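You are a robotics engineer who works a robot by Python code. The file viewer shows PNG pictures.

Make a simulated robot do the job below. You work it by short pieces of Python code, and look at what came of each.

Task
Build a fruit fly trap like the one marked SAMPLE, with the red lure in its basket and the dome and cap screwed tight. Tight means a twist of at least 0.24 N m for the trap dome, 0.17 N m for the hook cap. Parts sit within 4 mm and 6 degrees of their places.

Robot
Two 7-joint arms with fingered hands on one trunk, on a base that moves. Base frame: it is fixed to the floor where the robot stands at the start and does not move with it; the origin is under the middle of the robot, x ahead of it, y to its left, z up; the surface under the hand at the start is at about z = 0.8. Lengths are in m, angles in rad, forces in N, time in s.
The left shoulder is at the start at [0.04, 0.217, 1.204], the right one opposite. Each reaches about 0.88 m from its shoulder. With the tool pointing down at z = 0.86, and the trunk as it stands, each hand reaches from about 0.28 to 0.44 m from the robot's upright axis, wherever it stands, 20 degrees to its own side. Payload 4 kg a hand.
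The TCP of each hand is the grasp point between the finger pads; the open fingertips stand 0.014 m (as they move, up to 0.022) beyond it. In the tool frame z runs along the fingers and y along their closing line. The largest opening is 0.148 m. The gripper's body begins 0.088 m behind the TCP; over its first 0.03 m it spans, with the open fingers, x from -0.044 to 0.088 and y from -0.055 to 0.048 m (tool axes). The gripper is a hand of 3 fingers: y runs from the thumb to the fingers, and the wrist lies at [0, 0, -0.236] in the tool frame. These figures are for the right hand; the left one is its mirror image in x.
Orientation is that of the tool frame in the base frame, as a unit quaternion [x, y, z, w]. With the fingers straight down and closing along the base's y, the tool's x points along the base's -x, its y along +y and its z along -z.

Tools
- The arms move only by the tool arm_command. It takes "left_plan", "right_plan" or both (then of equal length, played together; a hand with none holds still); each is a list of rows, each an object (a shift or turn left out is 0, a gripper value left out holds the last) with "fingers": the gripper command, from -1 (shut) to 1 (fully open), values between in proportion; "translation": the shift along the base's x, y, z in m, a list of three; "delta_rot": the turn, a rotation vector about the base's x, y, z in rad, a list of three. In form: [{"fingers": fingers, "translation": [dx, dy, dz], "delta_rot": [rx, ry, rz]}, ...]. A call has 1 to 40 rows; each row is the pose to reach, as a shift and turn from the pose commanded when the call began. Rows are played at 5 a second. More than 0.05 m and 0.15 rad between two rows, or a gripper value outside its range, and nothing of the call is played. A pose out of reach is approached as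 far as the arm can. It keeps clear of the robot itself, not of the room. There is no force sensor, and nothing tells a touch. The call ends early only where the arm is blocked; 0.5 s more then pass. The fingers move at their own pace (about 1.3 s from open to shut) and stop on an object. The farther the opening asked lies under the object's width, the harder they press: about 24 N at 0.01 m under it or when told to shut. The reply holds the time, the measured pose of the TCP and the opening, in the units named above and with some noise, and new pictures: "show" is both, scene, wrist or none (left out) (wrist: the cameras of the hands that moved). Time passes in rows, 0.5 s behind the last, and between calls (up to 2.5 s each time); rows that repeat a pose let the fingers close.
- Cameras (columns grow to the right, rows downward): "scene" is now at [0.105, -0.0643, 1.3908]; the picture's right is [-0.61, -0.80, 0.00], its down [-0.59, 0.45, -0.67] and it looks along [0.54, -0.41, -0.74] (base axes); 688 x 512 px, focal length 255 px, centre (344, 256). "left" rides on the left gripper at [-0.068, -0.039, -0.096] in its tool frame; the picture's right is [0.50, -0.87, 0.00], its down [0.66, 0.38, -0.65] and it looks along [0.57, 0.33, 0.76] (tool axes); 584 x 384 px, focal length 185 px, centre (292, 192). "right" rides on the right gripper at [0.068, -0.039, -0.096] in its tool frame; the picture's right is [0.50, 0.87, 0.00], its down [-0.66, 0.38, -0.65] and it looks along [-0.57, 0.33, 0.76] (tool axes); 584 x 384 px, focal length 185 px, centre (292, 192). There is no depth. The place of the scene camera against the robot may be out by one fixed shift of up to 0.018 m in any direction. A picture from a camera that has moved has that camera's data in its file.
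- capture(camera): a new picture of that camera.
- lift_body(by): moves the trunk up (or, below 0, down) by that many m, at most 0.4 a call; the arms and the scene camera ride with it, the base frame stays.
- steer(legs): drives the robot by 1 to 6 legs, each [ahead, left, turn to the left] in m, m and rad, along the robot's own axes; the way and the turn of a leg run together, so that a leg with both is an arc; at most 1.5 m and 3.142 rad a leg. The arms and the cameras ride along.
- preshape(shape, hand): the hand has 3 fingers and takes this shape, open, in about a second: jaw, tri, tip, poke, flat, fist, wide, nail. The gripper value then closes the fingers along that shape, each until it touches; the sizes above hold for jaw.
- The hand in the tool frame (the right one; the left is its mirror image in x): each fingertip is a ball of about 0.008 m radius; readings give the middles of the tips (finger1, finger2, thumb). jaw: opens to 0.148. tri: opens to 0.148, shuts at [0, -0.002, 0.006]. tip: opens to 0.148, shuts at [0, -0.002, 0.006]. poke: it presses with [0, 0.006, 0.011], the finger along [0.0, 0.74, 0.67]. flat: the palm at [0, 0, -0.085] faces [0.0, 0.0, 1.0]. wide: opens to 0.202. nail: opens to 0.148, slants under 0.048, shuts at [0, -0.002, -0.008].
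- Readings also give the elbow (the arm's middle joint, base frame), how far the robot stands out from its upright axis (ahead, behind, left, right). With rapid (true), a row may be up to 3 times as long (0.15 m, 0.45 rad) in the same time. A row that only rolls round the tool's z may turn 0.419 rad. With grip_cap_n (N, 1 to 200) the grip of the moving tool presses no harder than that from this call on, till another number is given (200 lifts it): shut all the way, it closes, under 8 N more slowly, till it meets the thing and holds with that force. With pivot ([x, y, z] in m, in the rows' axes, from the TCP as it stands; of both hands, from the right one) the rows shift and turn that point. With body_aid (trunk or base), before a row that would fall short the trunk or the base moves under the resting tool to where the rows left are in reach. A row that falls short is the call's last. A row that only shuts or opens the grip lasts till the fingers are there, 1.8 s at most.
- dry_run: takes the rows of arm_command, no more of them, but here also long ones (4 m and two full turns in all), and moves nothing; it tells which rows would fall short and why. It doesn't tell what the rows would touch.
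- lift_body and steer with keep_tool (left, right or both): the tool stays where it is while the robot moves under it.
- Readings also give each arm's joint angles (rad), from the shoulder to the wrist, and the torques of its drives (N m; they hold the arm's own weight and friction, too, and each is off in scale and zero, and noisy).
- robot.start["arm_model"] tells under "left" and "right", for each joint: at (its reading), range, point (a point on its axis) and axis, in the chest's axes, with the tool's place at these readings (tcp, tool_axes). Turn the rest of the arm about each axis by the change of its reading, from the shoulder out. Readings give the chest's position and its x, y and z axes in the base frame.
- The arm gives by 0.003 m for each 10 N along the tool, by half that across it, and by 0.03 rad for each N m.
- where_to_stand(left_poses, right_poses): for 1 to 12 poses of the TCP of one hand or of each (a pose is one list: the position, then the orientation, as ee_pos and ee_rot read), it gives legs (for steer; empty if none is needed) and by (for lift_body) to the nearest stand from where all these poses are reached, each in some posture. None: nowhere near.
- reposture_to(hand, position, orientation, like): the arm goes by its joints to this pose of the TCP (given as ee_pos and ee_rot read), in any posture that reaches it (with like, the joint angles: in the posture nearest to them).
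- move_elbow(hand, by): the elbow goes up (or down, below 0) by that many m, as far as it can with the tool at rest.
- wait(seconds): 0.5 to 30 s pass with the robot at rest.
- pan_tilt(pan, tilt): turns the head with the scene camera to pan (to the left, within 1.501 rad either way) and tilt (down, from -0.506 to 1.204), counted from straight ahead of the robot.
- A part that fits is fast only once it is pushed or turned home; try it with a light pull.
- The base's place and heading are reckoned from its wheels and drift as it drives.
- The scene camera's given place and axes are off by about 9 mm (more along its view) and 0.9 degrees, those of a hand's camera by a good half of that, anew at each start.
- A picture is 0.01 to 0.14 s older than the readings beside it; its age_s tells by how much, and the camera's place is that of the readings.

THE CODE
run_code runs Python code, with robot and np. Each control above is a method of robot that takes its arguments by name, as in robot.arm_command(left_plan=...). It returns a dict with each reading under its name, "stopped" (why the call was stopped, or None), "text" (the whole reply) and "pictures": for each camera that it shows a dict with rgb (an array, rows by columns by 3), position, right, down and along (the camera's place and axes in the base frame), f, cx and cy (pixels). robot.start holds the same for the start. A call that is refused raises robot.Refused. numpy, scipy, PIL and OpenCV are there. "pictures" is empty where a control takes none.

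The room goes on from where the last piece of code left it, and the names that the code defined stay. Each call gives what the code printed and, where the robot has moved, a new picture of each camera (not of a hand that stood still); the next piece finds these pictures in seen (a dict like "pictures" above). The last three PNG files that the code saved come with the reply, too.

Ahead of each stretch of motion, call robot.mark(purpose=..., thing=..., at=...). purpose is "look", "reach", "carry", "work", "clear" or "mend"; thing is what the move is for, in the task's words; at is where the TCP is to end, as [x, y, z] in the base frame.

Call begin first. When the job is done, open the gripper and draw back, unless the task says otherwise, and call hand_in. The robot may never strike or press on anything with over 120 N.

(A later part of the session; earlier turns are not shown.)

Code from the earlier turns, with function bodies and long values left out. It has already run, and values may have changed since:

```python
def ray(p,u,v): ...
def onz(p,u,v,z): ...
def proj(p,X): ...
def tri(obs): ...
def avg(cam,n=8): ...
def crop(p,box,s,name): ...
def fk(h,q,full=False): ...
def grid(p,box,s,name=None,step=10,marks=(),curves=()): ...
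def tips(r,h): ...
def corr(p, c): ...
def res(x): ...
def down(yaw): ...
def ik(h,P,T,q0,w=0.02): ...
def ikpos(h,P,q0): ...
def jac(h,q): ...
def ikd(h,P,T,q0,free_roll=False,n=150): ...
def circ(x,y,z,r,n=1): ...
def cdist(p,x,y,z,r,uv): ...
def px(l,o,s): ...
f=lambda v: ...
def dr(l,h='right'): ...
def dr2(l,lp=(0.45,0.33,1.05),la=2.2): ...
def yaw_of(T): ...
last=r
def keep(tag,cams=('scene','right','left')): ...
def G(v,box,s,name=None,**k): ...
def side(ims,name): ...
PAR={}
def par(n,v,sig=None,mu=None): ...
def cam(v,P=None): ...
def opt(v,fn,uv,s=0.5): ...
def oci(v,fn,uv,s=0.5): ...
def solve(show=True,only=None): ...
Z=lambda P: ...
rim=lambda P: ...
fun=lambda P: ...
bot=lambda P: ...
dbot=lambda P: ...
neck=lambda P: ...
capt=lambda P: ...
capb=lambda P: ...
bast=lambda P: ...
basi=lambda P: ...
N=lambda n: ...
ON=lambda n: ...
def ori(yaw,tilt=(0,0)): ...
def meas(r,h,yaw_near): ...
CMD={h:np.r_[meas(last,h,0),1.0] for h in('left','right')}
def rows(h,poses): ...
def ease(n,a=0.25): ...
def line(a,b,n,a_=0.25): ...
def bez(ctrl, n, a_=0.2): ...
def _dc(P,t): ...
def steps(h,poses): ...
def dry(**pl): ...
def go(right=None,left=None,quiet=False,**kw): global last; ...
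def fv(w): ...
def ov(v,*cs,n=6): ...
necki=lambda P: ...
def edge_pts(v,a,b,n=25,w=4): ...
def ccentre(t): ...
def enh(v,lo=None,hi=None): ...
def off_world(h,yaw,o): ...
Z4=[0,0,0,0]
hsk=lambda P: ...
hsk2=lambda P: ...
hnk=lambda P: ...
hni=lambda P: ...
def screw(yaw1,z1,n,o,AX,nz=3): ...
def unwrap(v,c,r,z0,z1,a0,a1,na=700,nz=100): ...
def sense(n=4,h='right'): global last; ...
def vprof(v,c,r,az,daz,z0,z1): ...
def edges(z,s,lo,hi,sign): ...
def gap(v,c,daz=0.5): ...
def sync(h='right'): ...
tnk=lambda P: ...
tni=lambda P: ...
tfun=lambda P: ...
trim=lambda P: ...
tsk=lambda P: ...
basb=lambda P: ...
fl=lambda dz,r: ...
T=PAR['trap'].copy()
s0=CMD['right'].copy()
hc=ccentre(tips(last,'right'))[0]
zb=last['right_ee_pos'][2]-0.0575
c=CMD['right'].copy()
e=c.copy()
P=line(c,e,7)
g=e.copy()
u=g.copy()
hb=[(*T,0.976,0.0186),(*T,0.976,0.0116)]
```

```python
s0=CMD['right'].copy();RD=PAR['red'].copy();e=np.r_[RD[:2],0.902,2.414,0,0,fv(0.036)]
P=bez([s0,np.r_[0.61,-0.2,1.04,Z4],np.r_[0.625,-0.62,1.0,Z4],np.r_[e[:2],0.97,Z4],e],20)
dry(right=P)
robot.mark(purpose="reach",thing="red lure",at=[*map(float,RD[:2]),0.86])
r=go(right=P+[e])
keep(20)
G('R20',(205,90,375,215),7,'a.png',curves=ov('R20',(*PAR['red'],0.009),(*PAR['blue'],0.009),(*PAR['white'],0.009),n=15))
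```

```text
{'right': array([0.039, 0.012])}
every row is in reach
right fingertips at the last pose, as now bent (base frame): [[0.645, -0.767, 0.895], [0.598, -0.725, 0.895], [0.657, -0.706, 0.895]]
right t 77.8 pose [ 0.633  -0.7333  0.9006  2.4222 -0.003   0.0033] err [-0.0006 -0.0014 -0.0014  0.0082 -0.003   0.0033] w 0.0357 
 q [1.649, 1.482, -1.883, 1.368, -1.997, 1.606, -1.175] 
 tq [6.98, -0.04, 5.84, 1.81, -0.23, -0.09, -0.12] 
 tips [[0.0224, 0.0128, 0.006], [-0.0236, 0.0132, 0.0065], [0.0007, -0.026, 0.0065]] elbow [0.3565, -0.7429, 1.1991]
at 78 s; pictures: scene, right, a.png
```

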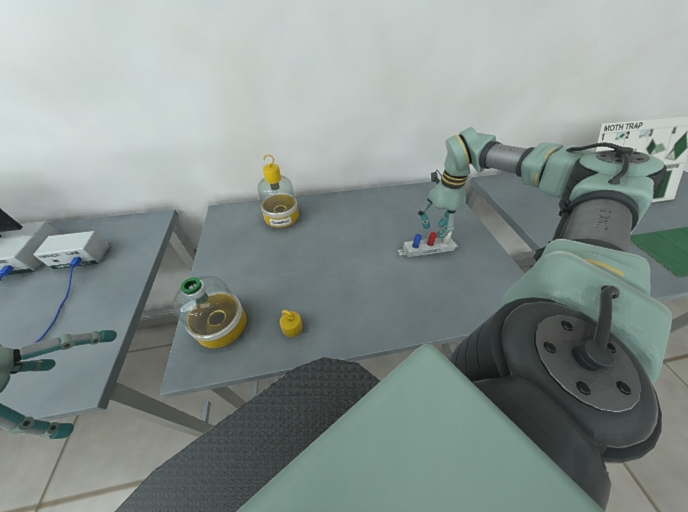

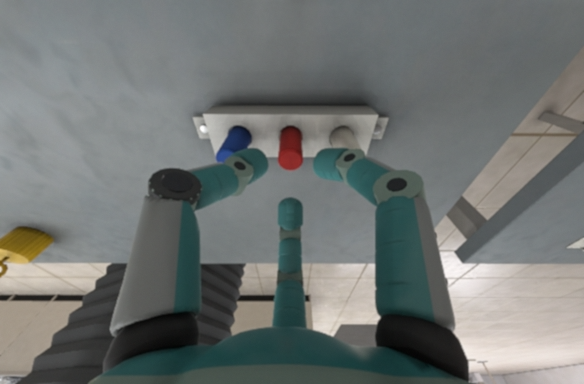

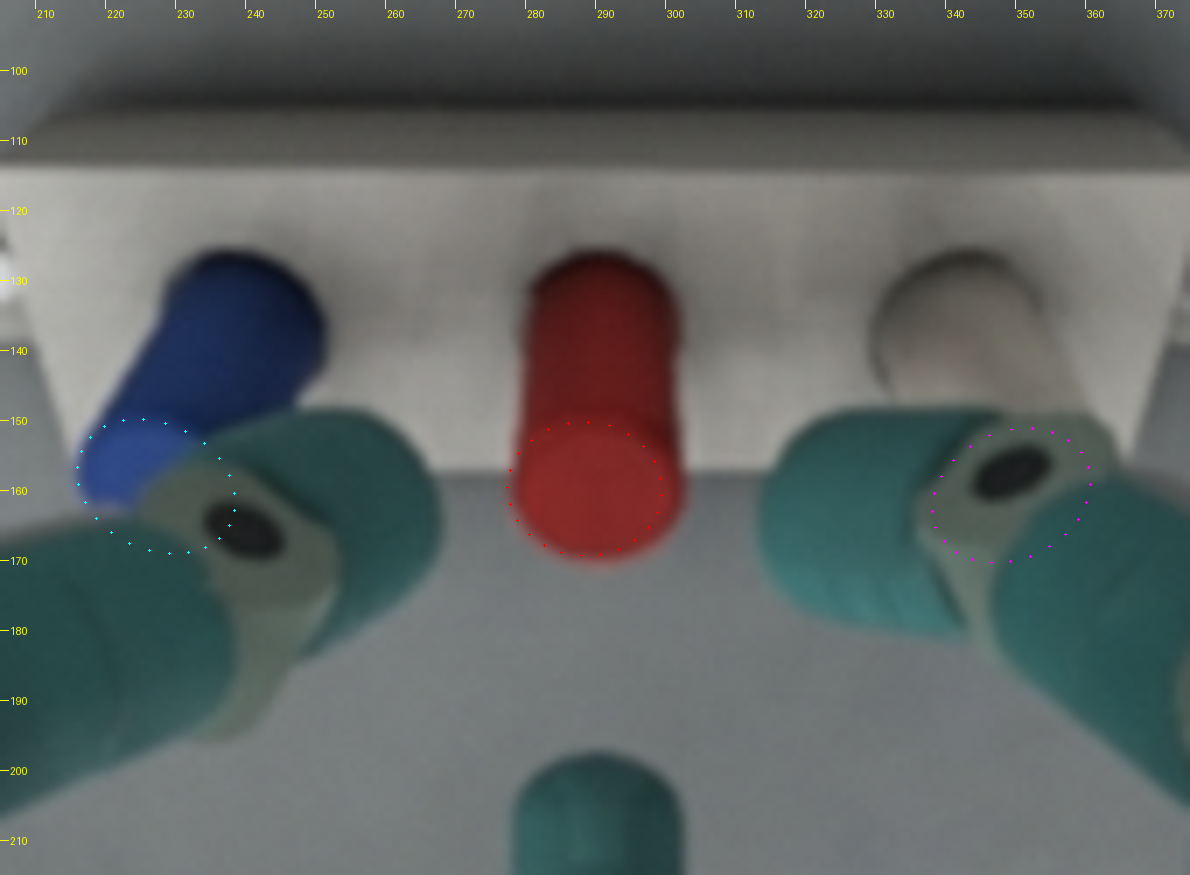

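```python
opt('R20',N('red'),px((597,488),(205,90),7),.5)
solve(False);print(PAR['red'],PAR['right'],PAR['trap'])
sync();RD=PAR['red'].copy()
e=np.r_[RD[:2],0.860,2.414,0,0,fv(0.032)]
P=line(CMD['right'],e,6)
for p in P:p[:2]=e[:2]
r=go(right=P+[e])
keep(21)
G('R21',(215,115,365,235),8,'a.png',curves=ov('R21',(*PAR['red'],0.0096),(*PAR['blue'],0.0096),(*PAR['white'],0.0096),n=15),marks=proj(cam('R21'),tips(last,'right')))
```

```text
[ 0.6337 -0.7327  0.8642] [ 0.0029 -0.0003 -0.0024  0.0017 -0.0024 -0.0001] [ 0.6067 -0.0803]
right t 79.4 pose [ 0.6327 -0.7325  0.8602  2.4203 -0.003   0.0033] err [-0.001   0.0002  0.0002  0.0063 -0.003   0.0033] w 0.0327 
 q [1.536, 1.447, -1.902, 1.332, -1.901, 1.442, -1.121] 
 tq [5.98, 2.08, 5.43, 1.68, 0.01, -0.37, -0.21] 
 tips [[0.0211, 0.013, 0.0056], [-0.0206, 0.0118, 0.0061], [-0.0005, -0.0244, 0.0061]] elbow [0.3676, -0.7377, 1.1926]
at 79 s; pictures: scene, right, a.png
```

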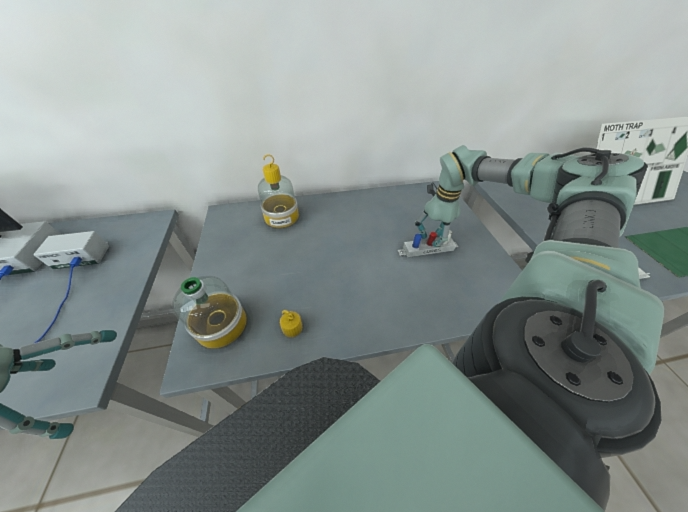

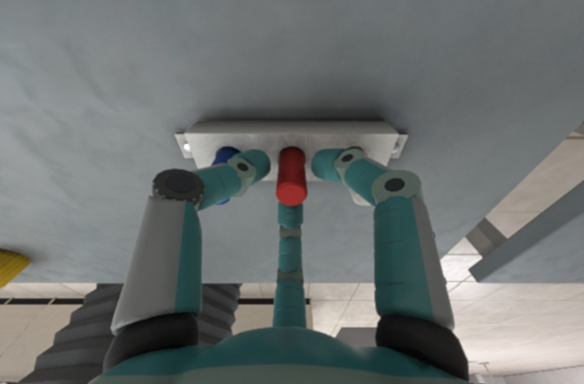

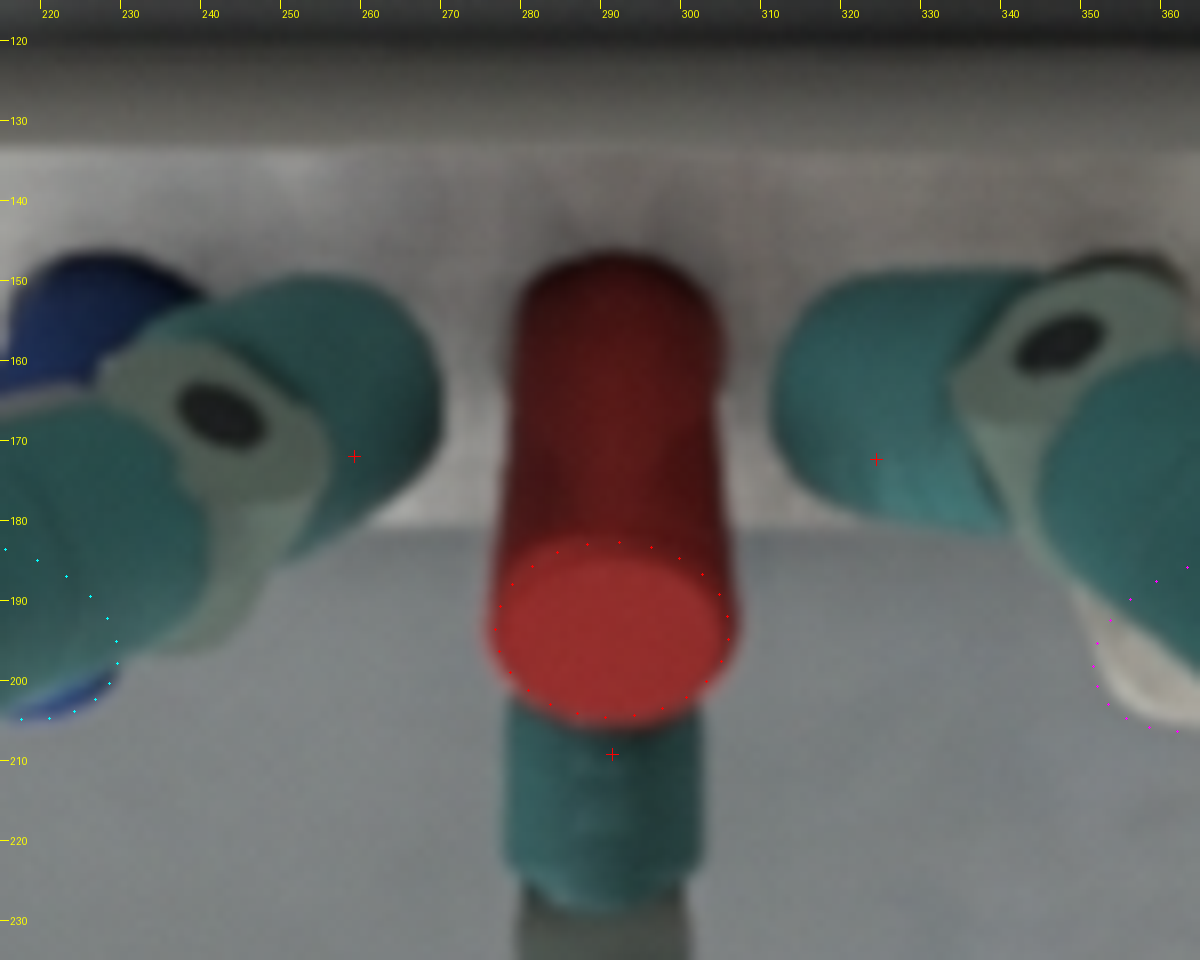

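```python
g=CMD['right'].copy();g[0]+=0.0006;g[6]=fv(0.006)
r=go(right=[g,g],grip_cap_n=10)
keep(22)
print(ccentre(last['right_fingertips']),ccentre(tips(last,'right')))
robot.mark(purpose="carry",thing="red lure",at=[*map(float,PAR['trap']),0.997])
u=g.copy();u[2]=0.90
r=go(right=line(g,u,5))
keep(23)
side([G(v,(250,125,330,225),8) for v in('R22','R23')],'a.png')
G('S23',(400,205,470,265),14,'b.png')
```

```text
right t 80.6 pose [ 0.6341 -0.7309  0.8615  2.4203 -0.003   0.0033] err [-0.0002  0.0018  0.0015  0.0063 -0.003   0.0033] w 0.0169 
 q [1.536, 1.443, -1.902, 1.328, -1.901, 1.442, -1.121] 
 tq [6.27, 0.88, 5.98, 1.59, -0.11, -0.25, -0.19] 
 tips [[0.0152, 0.0092, 0.007], [-0.0146, 0.0073, 0.0058], [0.0003, -0.0141, 0.0048]] elbow [0.3697, -0.7371, 1.1907]
(array([0.0007, 0.0021]), np.float64(0.016166671969041625)) (array([ 0.6332, -0.7329]), np.float64(0.016168540607832283))
right t 82.2 pose [ 0.6346 -0.732   0.9003  2.4203 -0.003   0.0033] err [ 0.0003  0.0007  0.0003  0.0063 -0.003   0.0033] w 0.0168 
 q [1.623, 1.477, -1.855, 1.367, -1.998, 1.606, -1.171] 
 tq [6.63, -0.31, 5.82, 1.15, -0.11, -0.23, -0.21] 
 tips [[0.0149, 0.0083, 0.0064], [-0.0133, 0.0075, 0.0063], [0.0003, -0.0141, 0.0048]] elbow [0.3596, -0.7416, 1.2013]
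at 82 s; pictures: scene, right, a.png, b.png
```

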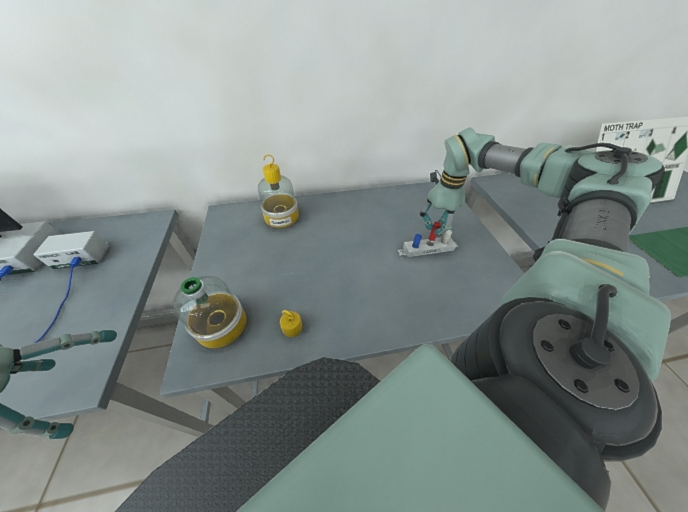

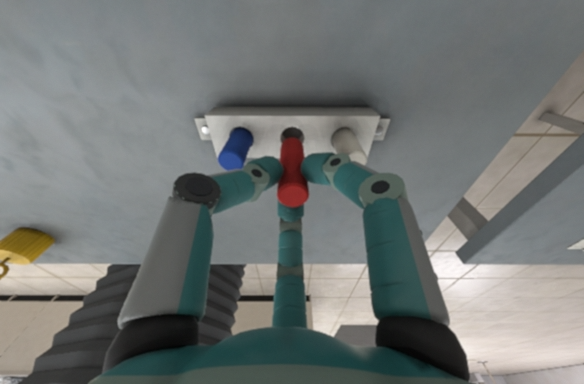

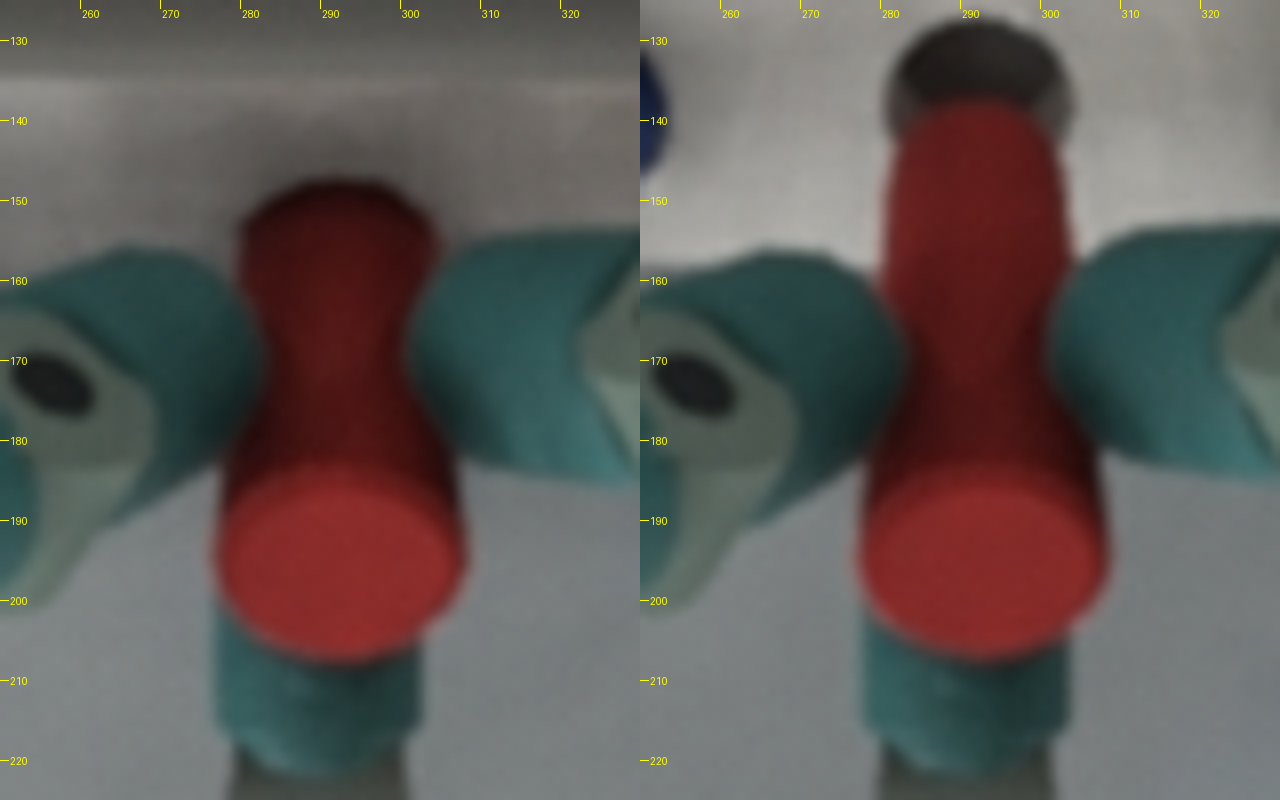

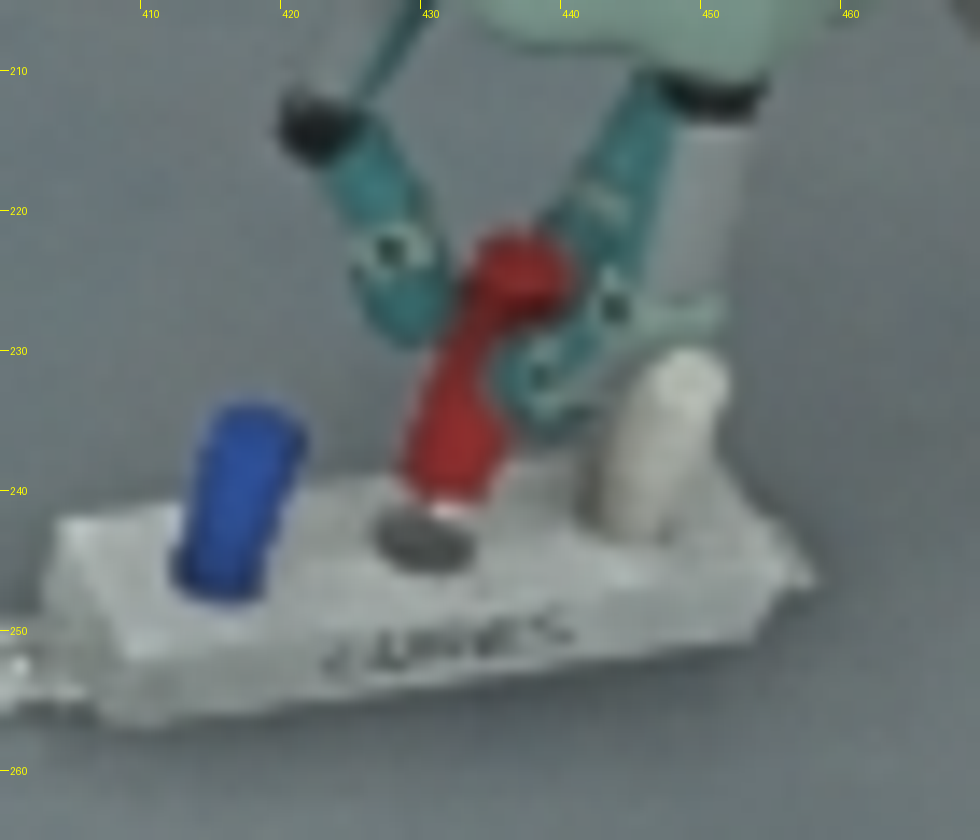

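```python
T=PAR['trap'].copy();o=ccentre(last['right_fingertips'])[0];print(o)
s0=CMD['right'].copy();e=np.r_[T-off_world('right',4.3,o),1.050,4.3,0,0,s0[6]]
P=bez([s0,np.r_[s0[:2],1.07,Z4],np.r_[0.63,-0.55,1.04,Z4],np.r_[0.615,-0.2,1.08,Z4],np.r_[e[:2],1.11,Z4],e],24)
print(np.array(P)[:,:3]);dry(right=P)
r=go(right=P+[e])
keep(24)
hc=ccentre(tips(last,'right'))[0];zb=last['right_ee_pos'][2]-0.057
hb=[(*T,0.9805,0.0186),(*T,0.9805,0.0118),(*hc,zb,0.0100),(*hc,zb+0.061,0.0100)]
G('R24',(250,105,330,215),10,'a.png',curves=ov('R24',*hb,n=10))
G('S24',(155,240,225,310),14,'b.png',curves=ov('S24',*hb,n=12))
G('L24',(255,225,335,325),10,'c.png',curves=ov('L24',*hb,n=12))
```

```text
[0.001  0.0014]
[[ 0.6343 -0.7323  0.9123]
 [ 0.6342 -0.7296  0.9317]
 [ 0.634  -0.7209  0.9571]
 [ 0.6334 -0.7005  0.9842]
 [ 0.6325 -0.6723  1.0044]
 [ 0.6315 -0.6405  1.0187]
 [ 0.6303 -0.6073  1.0292]
 [ 0.6291 -0.5734  1.0373]
 [ 0.6278 -0.5392  1.0439]
 [ 0.6264 -0.5048  1.0494]
 [ 0.625  -0.4703  1.0543]
 [ 0.6236 -0.4358  1.0586]
 [ 0.6221 -0.4012  1.0625]
 [ 0.6205 -0.3666  1.0662]
 [ 0.6189 -0.3319  1.0696]
 [ 0.6173 -0.2972  1.0727]
 [ 0.6156 -0.2625  1.0756]
 [ 0.6138 -0.2278  1.0781]
 [ 0.6119 -0.1931  1.0801]
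 [ 0.61   -0.1583  1.0809]
 [ 0.6079 -0.1243  1.0795]
 [ 0.6062 -0.0981  1.074 ]
 [ 0.6052 -0.0832  1.0619]
 [ 0.605  -0.0806  1.05  ]]
{'right': array([0.035, 0.088])}
every row is in reach
right fingertips at the last pose, as now bent (base frame): [[0.619, -0.069, 1.044], [0.607, -0.095, 1.044], [0.592, -0.074, 1.045]]
right t 88.3 pose [ 0.6056 -0.0798  1.0494  4.2948  0.0011 -0.0017] err [ 0.0006  0.0008 -0.0006 -0.0052  0.0011 -0.0017] w 0.0147 
 q [1.82, 0.202, -1.684, 1.459, -1.915, 1.857, -1.806] 
 tq [15.06, 2.76, 5.77, 1.59, -0.18, -0.34, -0.13] 
 tips [[0.015, 0.0094, 0.0061], [-0.0133, 0.0075, 0.0063], [-0.0005, -0.0145, 0.006]] elbow [0.552, -0.3573, 1.294]
at 88 s; pictures: scene, right, a.png, b.png, c.png
```

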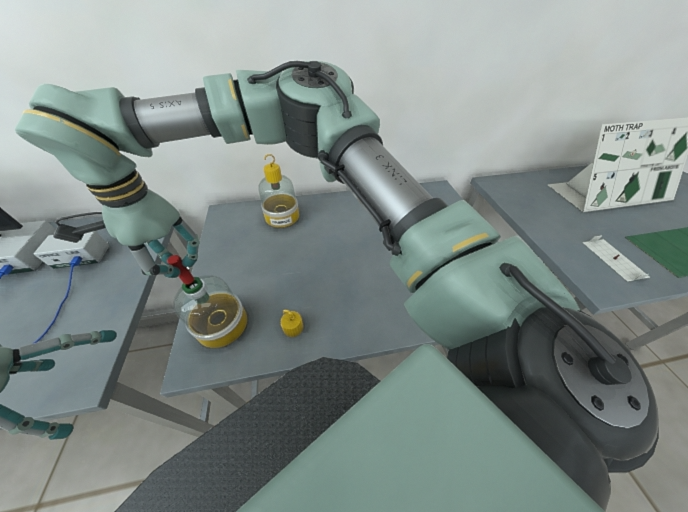

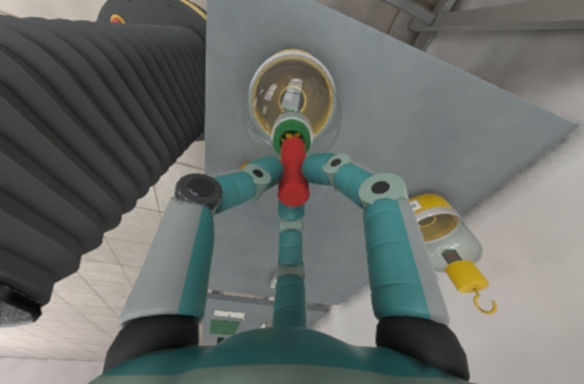

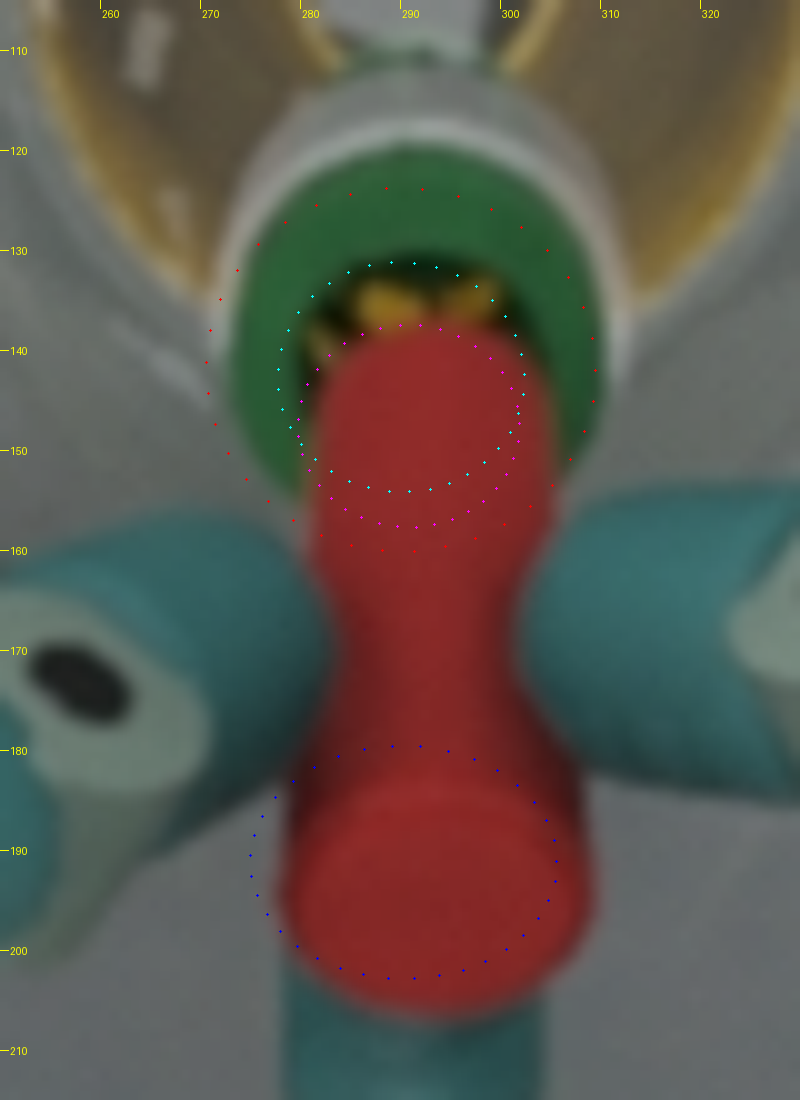

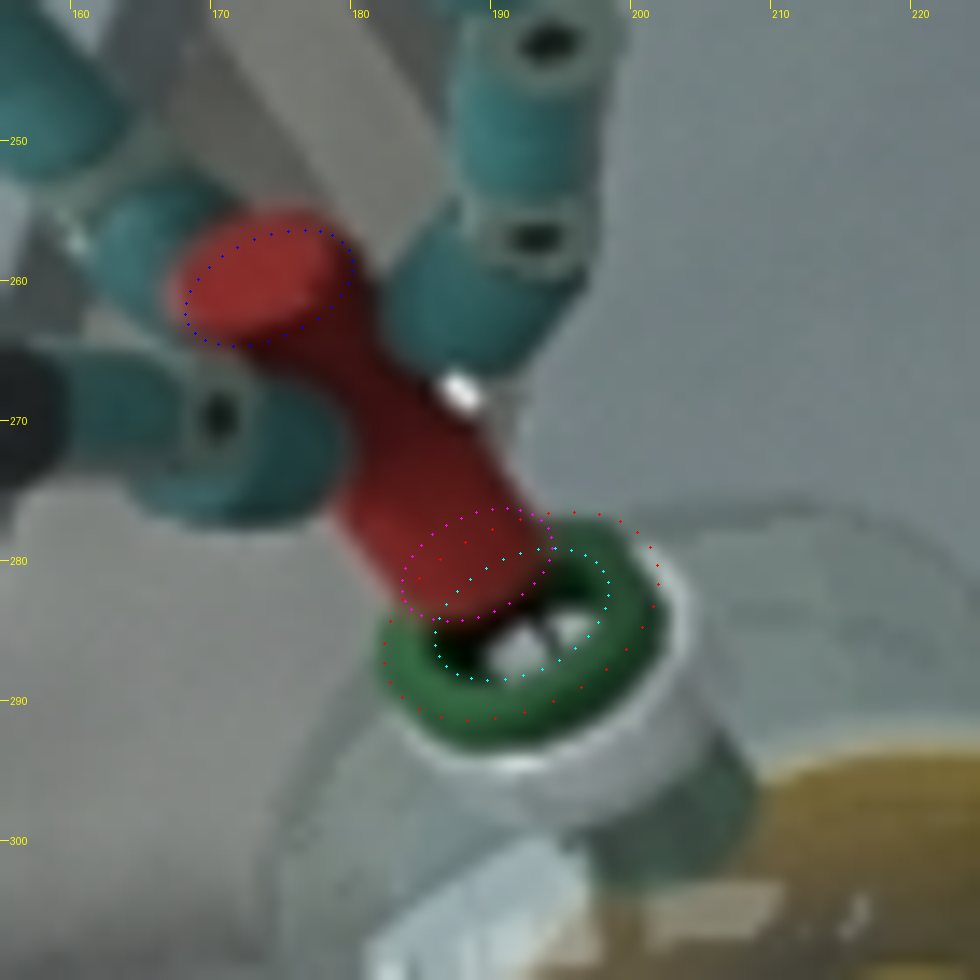

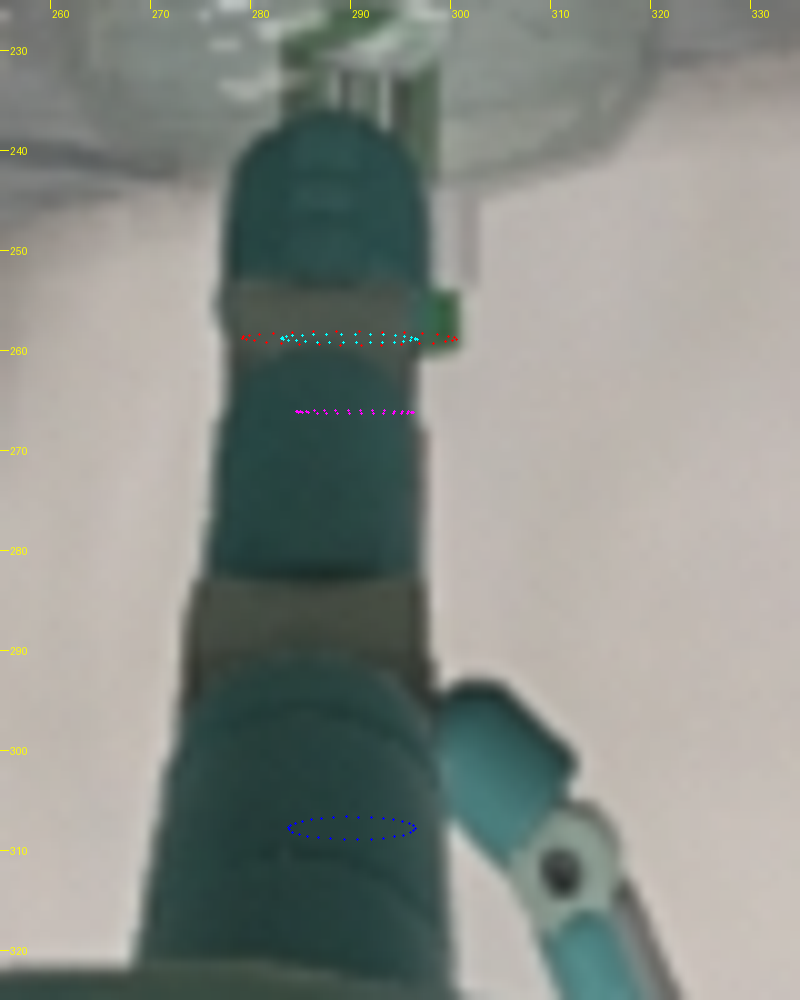

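```python
c=CMD['right'].copy();e=c.copy();e[:2]+=[-0.0014,-0.0005];e[2]=1.028
P=line(c,e,7)
for p in P:p[:2]=e[:2]
r=go(right=P)
keep(25)
hc=ccentre(tips(last,'right'))[0];zb=last['right_ee_pos'][2]-0.057
hb=[(*T,0.9805,0.0186),(*T,0.9805,0.0118),(*hc,zb,0.0100),(*hc,zb+0.061,0.0100)]
side([G('R25',(250,105,330,215),8,curves=ov('R25',*hb,n=10)),G('S25',(160,245,220,315),12,curves=ov('S25',*hb,n=12))],'a.png')
```

```text
right t 90.0 pose [ 0.6031 -0.0814  1.028   4.2948  0.0028 -0.0006] err [-0.0005 -0.0003  0.     -0.0052  0.0028 -0.0006] w 0.0147 
 q [1.782, 0.208, -1.693, 1.484, -1.934, 1.822, -1.772] 
 tq [15.31, 2.65, 5.92, 0.81, -0.17, -0.37, -0.21] 
 tips [[0.015, 0.0094, 0.0061], [-0.0133, 0.0075, 0.0063], [-0.0005, -0.0145, 0.006]] elbow [0.5556, -0.3619, 1.2788]
at 90 s; pictures: scene, right, a.png
```

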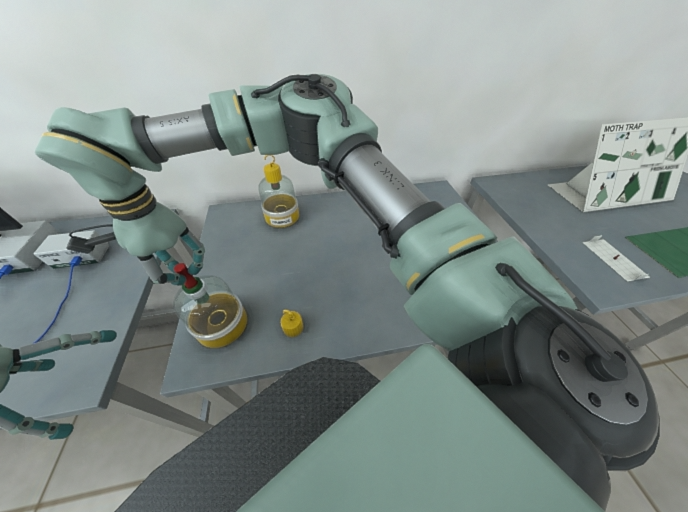

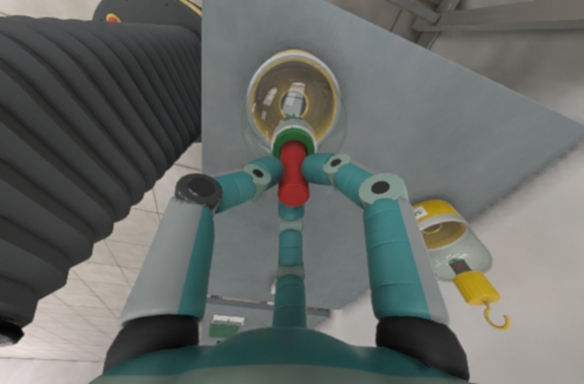

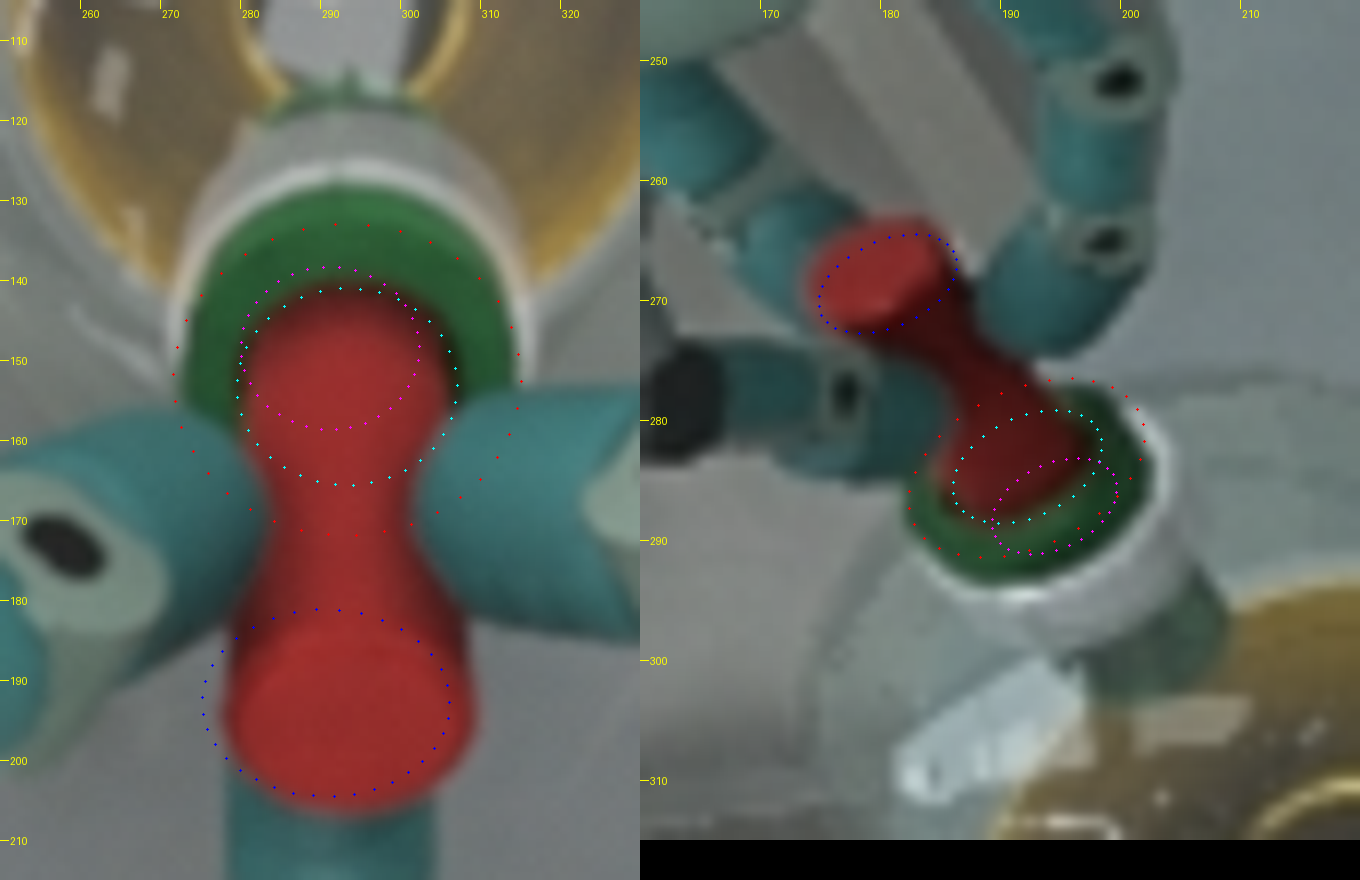

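```python
c=CMD['right'].copy();e=c.copy();e[2]=0.999;e[0]+=0.0006
r=go(right=line(c,e,7))
robot.mark(purpose="clear",thing="red lure",at=[*map(float,T),1.035])
g=e.copy();g[6]=fv(0.04);u=g.copy();u[2]=1.035;u[6]=fv(0.06)
r=go(right=[g,g]+line(g,u,3))
keep(26)
hb=[(*T,0.9805,0.0186),(*T,0.989,0.010)]
side([G('R26',(250,105,330,215),8,curves=ov('R26',*hb,n=10)),G('S26',(165,255,225,325),12,curves=ov('S26',*hb,n=12))],'a.png')
G('L26',(255,205,385,295),9,'b.png',curves=ov('L26',*hb,n=12))
```

```text
right t 91.6 pose [ 0.604  -0.0805  0.9991  4.3021  0.0011 -0.0017] err [-0.0002  0.0006  0.0001  0.0021  0.0011 -0.0017] w 0.016 
 q [1.735, 0.206, -1.712, 1.491, -1.958, 1.778, -1.751] 
 tq [15.55, 1.89, 6.04, 2.0, -0.18, -0.43, -0.23] 
 tips [[0.015, 0.0094, 0.0061], [-0.0133, 0.0075, 0.0063], [-0.0002, -0.0136, 0.0052]] elbow [0.5589, -0.3598, 1.2586]
right t 93.9 pose [ 0.6036 -0.0796  1.035   4.301   0.0011 -0.0017] err [-0.0006  0.0015  0.      0.001   0.0011 -0.0017] w 0.0594 
 q [1.799, 0.202, -1.698, 1.475, -1.918, 1.826, -1.787] 
 tq [16.18, 1.67, 5.82, 1.11, -0.01, -0.08, -0.22] 
 tips [[0.0336, 0.0192, 0.0056], [-0.0323, 0.0191, 0.005], [0.0001, -0.0383, 0.0058]] elbow [0.5569, -0.3602, 1.2811]
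at 94 s; pictures: scene, right, a.png, b.png
```

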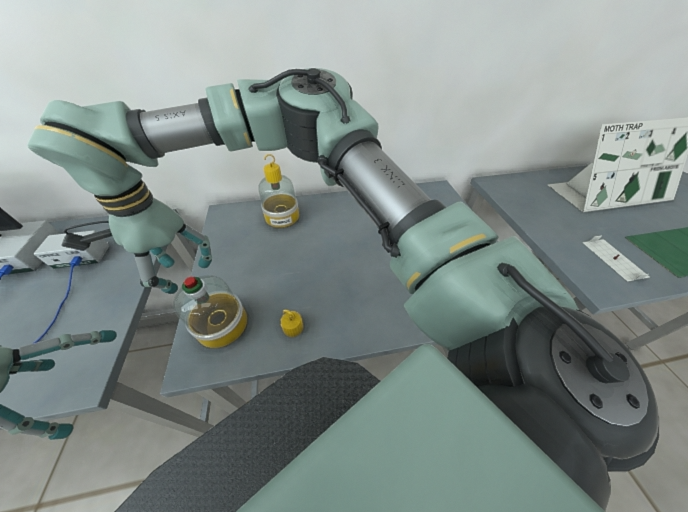

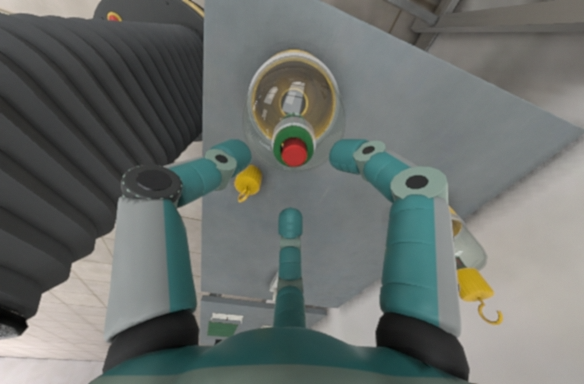

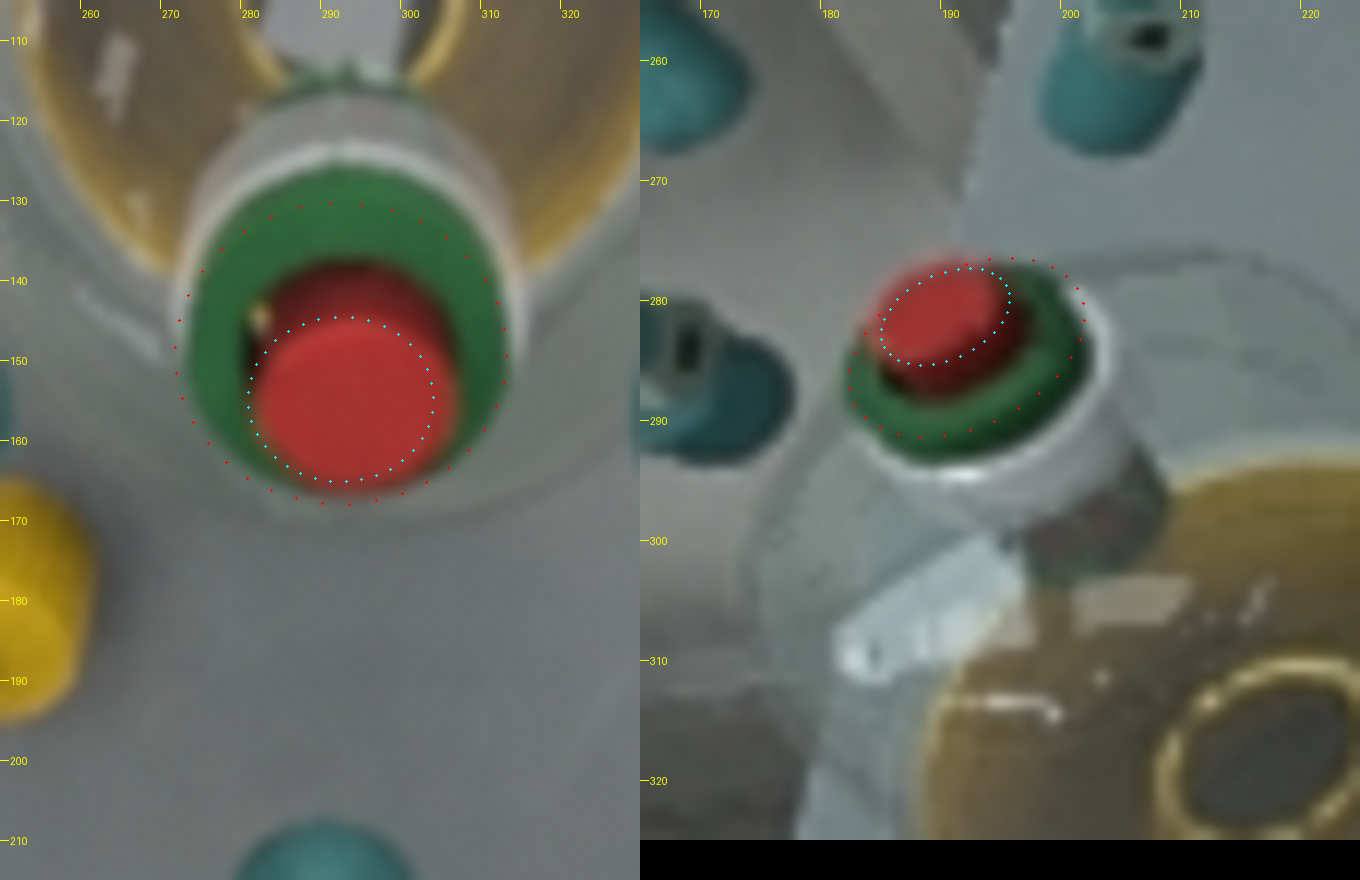

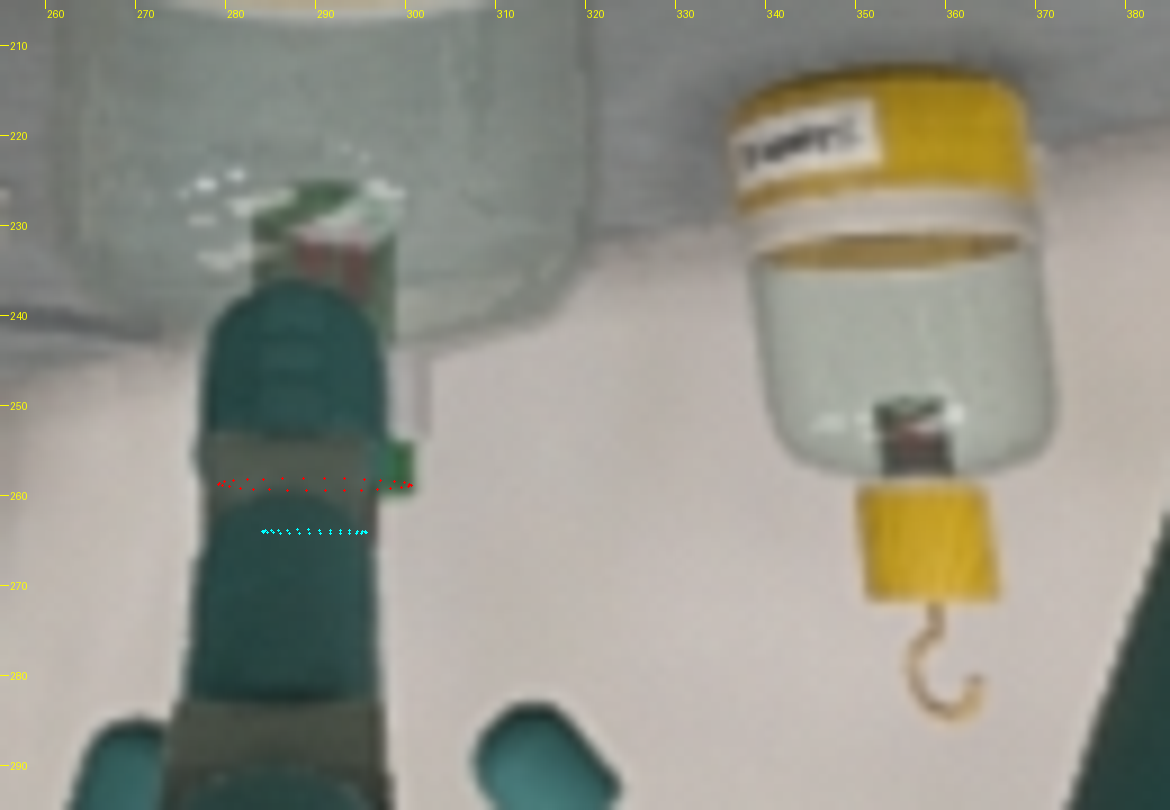

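```python
sync();s0=CMD['right'].copy();C=PAR['cap'].copy();e=np.r_[C,0.885,5.0,0,0,fv(0.075)]
P=bez([s0,np.r_[0.57,-0.17,1.05,Z4],np.r_[C[0],C[1]-0.01,1.04,Z4],np.r_[C,0.99,Z4],e],12)
print(np.array(P)[:,:3]);dry(right=P)
robot.mark(purpose="reach",thing="hook cap",at=[*map(float,C),0.832])
r=go(right=P+[e],grip_cap_n=200)
keep(27)
G('R27',(235,100,345,230),8,'a.png',curves=ov('R27',capt,capb))
```

```text
[[ 0.5991 -0.0915  1.0368]
 [ 0.5904 -0.1143  1.0394]
 [ 0.5801 -0.1404  1.0406]
 [ 0.5695 -0.1663  1.0394]
 [ 0.5587 -0.1917  1.0346]
 [ 0.5483 -0.2152  1.0237]
 [ 0.5398 -0.2331  1.0042]
 [ 0.535  -0.2422  0.9782]
 [ 0.533  -0.2453  0.9504]
 [ 0.5323 -0.2458  0.9224]
 [ 0.5322 -0.2456  0.8979]
 [ 0.5322 -0.2456  0.885 ]]
{'right': array([0.028, 0.066])}
every row is in reach
right fingertips at the last pose, as now bent (base frame): [[0.542, -0.209, 0.879], [0.561, -0.273, 0.879], [0.497, -0.257, 0.879]]
right t 96.9 pose [ 0.5328 -0.2472  0.8848  5.0046  0.0008  0.0044] err [ 0.0006 -0.0016 -0.0002  0.0046  0.0008  0.0044] w 0.0744 
 q [1.597, 0.637, -1.892, 2.122, -2.171, 1.546, -2.115] 
 tq [13.28, 1.24, 5.24, 2.64, -0.12, -0.25, -0.25] 
 tips [[0.039, 0.0217, 0.0054], [-0.0395, 0.0226, 0.0069], [0.0, -0.0458, 0.0061]] elbow [0.5539, -0.517, 1.2027]
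at 97 s; pictures: scene, right, a.png
```

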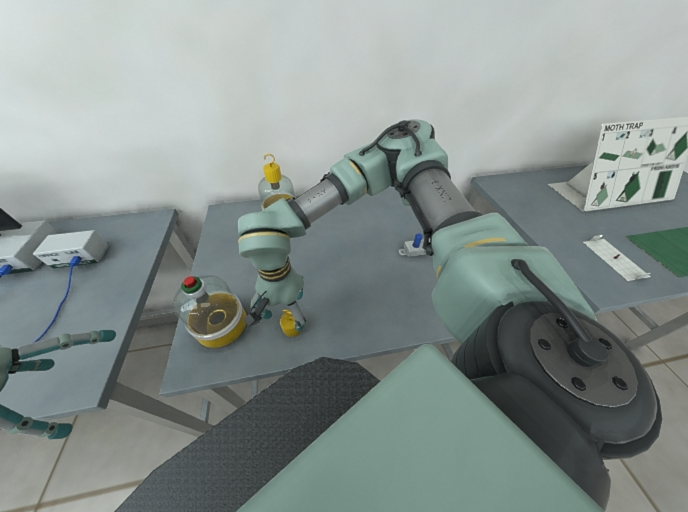

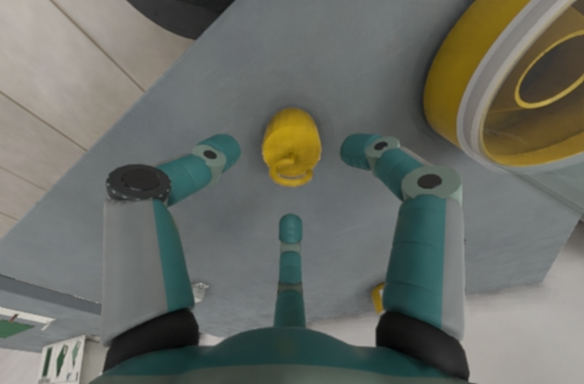

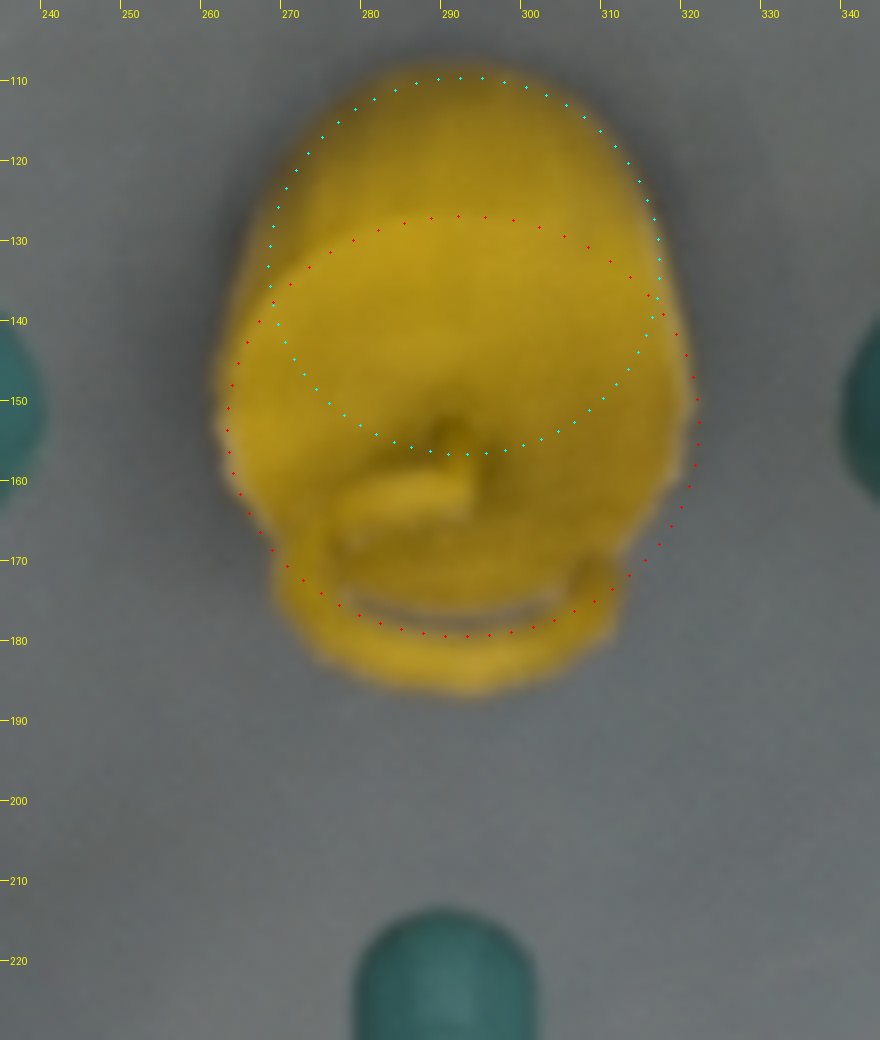

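```python
o27=(235,100)
oci('R27',capb,px([(275,170),(330,102),(400,67),(455,61),(530,76),(600,130),(645,205)],o27,8),.7)
oci('R27',capt,px([(215,420),(228,480),(262,535),(400,605),(450,612),(520,603),(635,535),(680,470),(693,400)],o27,8),.7)
solve(False);print(PAR['cap'],PAR['capd'],PAR['right'],PAR['trap'])
sync();C=PAR['cap'].copy()
e=np.r_[C,0.832,5.0,0,0,fv(0.066)]
P=line(CMD['right'],e,6)
for p in P:p[:2]=e[:2]
r=go(right=P+[e])
err=np.array(last['right_ee_pos'])-e[:3]
g=e.copy();g[:2]-=0.6*err[:2];g[6]=fv(0.032)
r=go(right=[g,g])
keep(28)
print(ccentre(last['right_fingertips']),ccentre(tips(last,'right')))
G('R28',(225,120,355,260),8,'a.png',curves=ov('R28',capt,capb))
```

```text
[ 0.5314 -0.2454] [0.0414 0.0249] [ 0.0044 -0.0005 -0.0021  0.0021 -0.0013 -0.0006] [ 0.6066 -0.0798]
right t 99.3 pose [ 0.5329 -0.2439  0.8328  5.0018 -0.002   0.004 ] err [ 0.0015  0.0015  0.0008  0.0018 -0.002   0.004 ] w 0.0659 
 q [1.492, 0.611, -1.937, 2.061, -2.258, 1.475, -2.082] 
 tq [13.12, 0.78, 5.87, 2.3, 0.03, -0.1, -0.24] 
 tips [[0.0365, 0.0189, 0.0063], [-0.0344, 0.0209, 0.0062], [0.0004, -0.0404, 0.0059]] elbow [0.5504, -0.5063, 1.1668]
right t 100.2 pose [ 0.5315 -0.2448  0.8327  5.0018 -0.002   0.004 ] err [ 0.001   0.0015  0.0007  0.0018 -0.002   0.004 ] w 0.0459 
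 q [1.492, 0.613, -1.937, 2.065, -2.26, 1.475, -2.08] 
 tq [12.44, 0.83, 4.95, 2.58, -0.1, -0.28, -0.14] 
 tips [[0.026, 0.0147, 0.0046], [-0.0279, 0.0158, 0.0056], [0.0004, -0.0293, 0.006]] elbow [0.5542, -0.5076, 1.1701]
(array([-0.0012,  0.0011]), np.float64(0.030444870303222567)) (array([ 0.5329, -0.2457]), np.float64(0.030446160517029655))
at 100 s; pictures: scene, right, a.png
```

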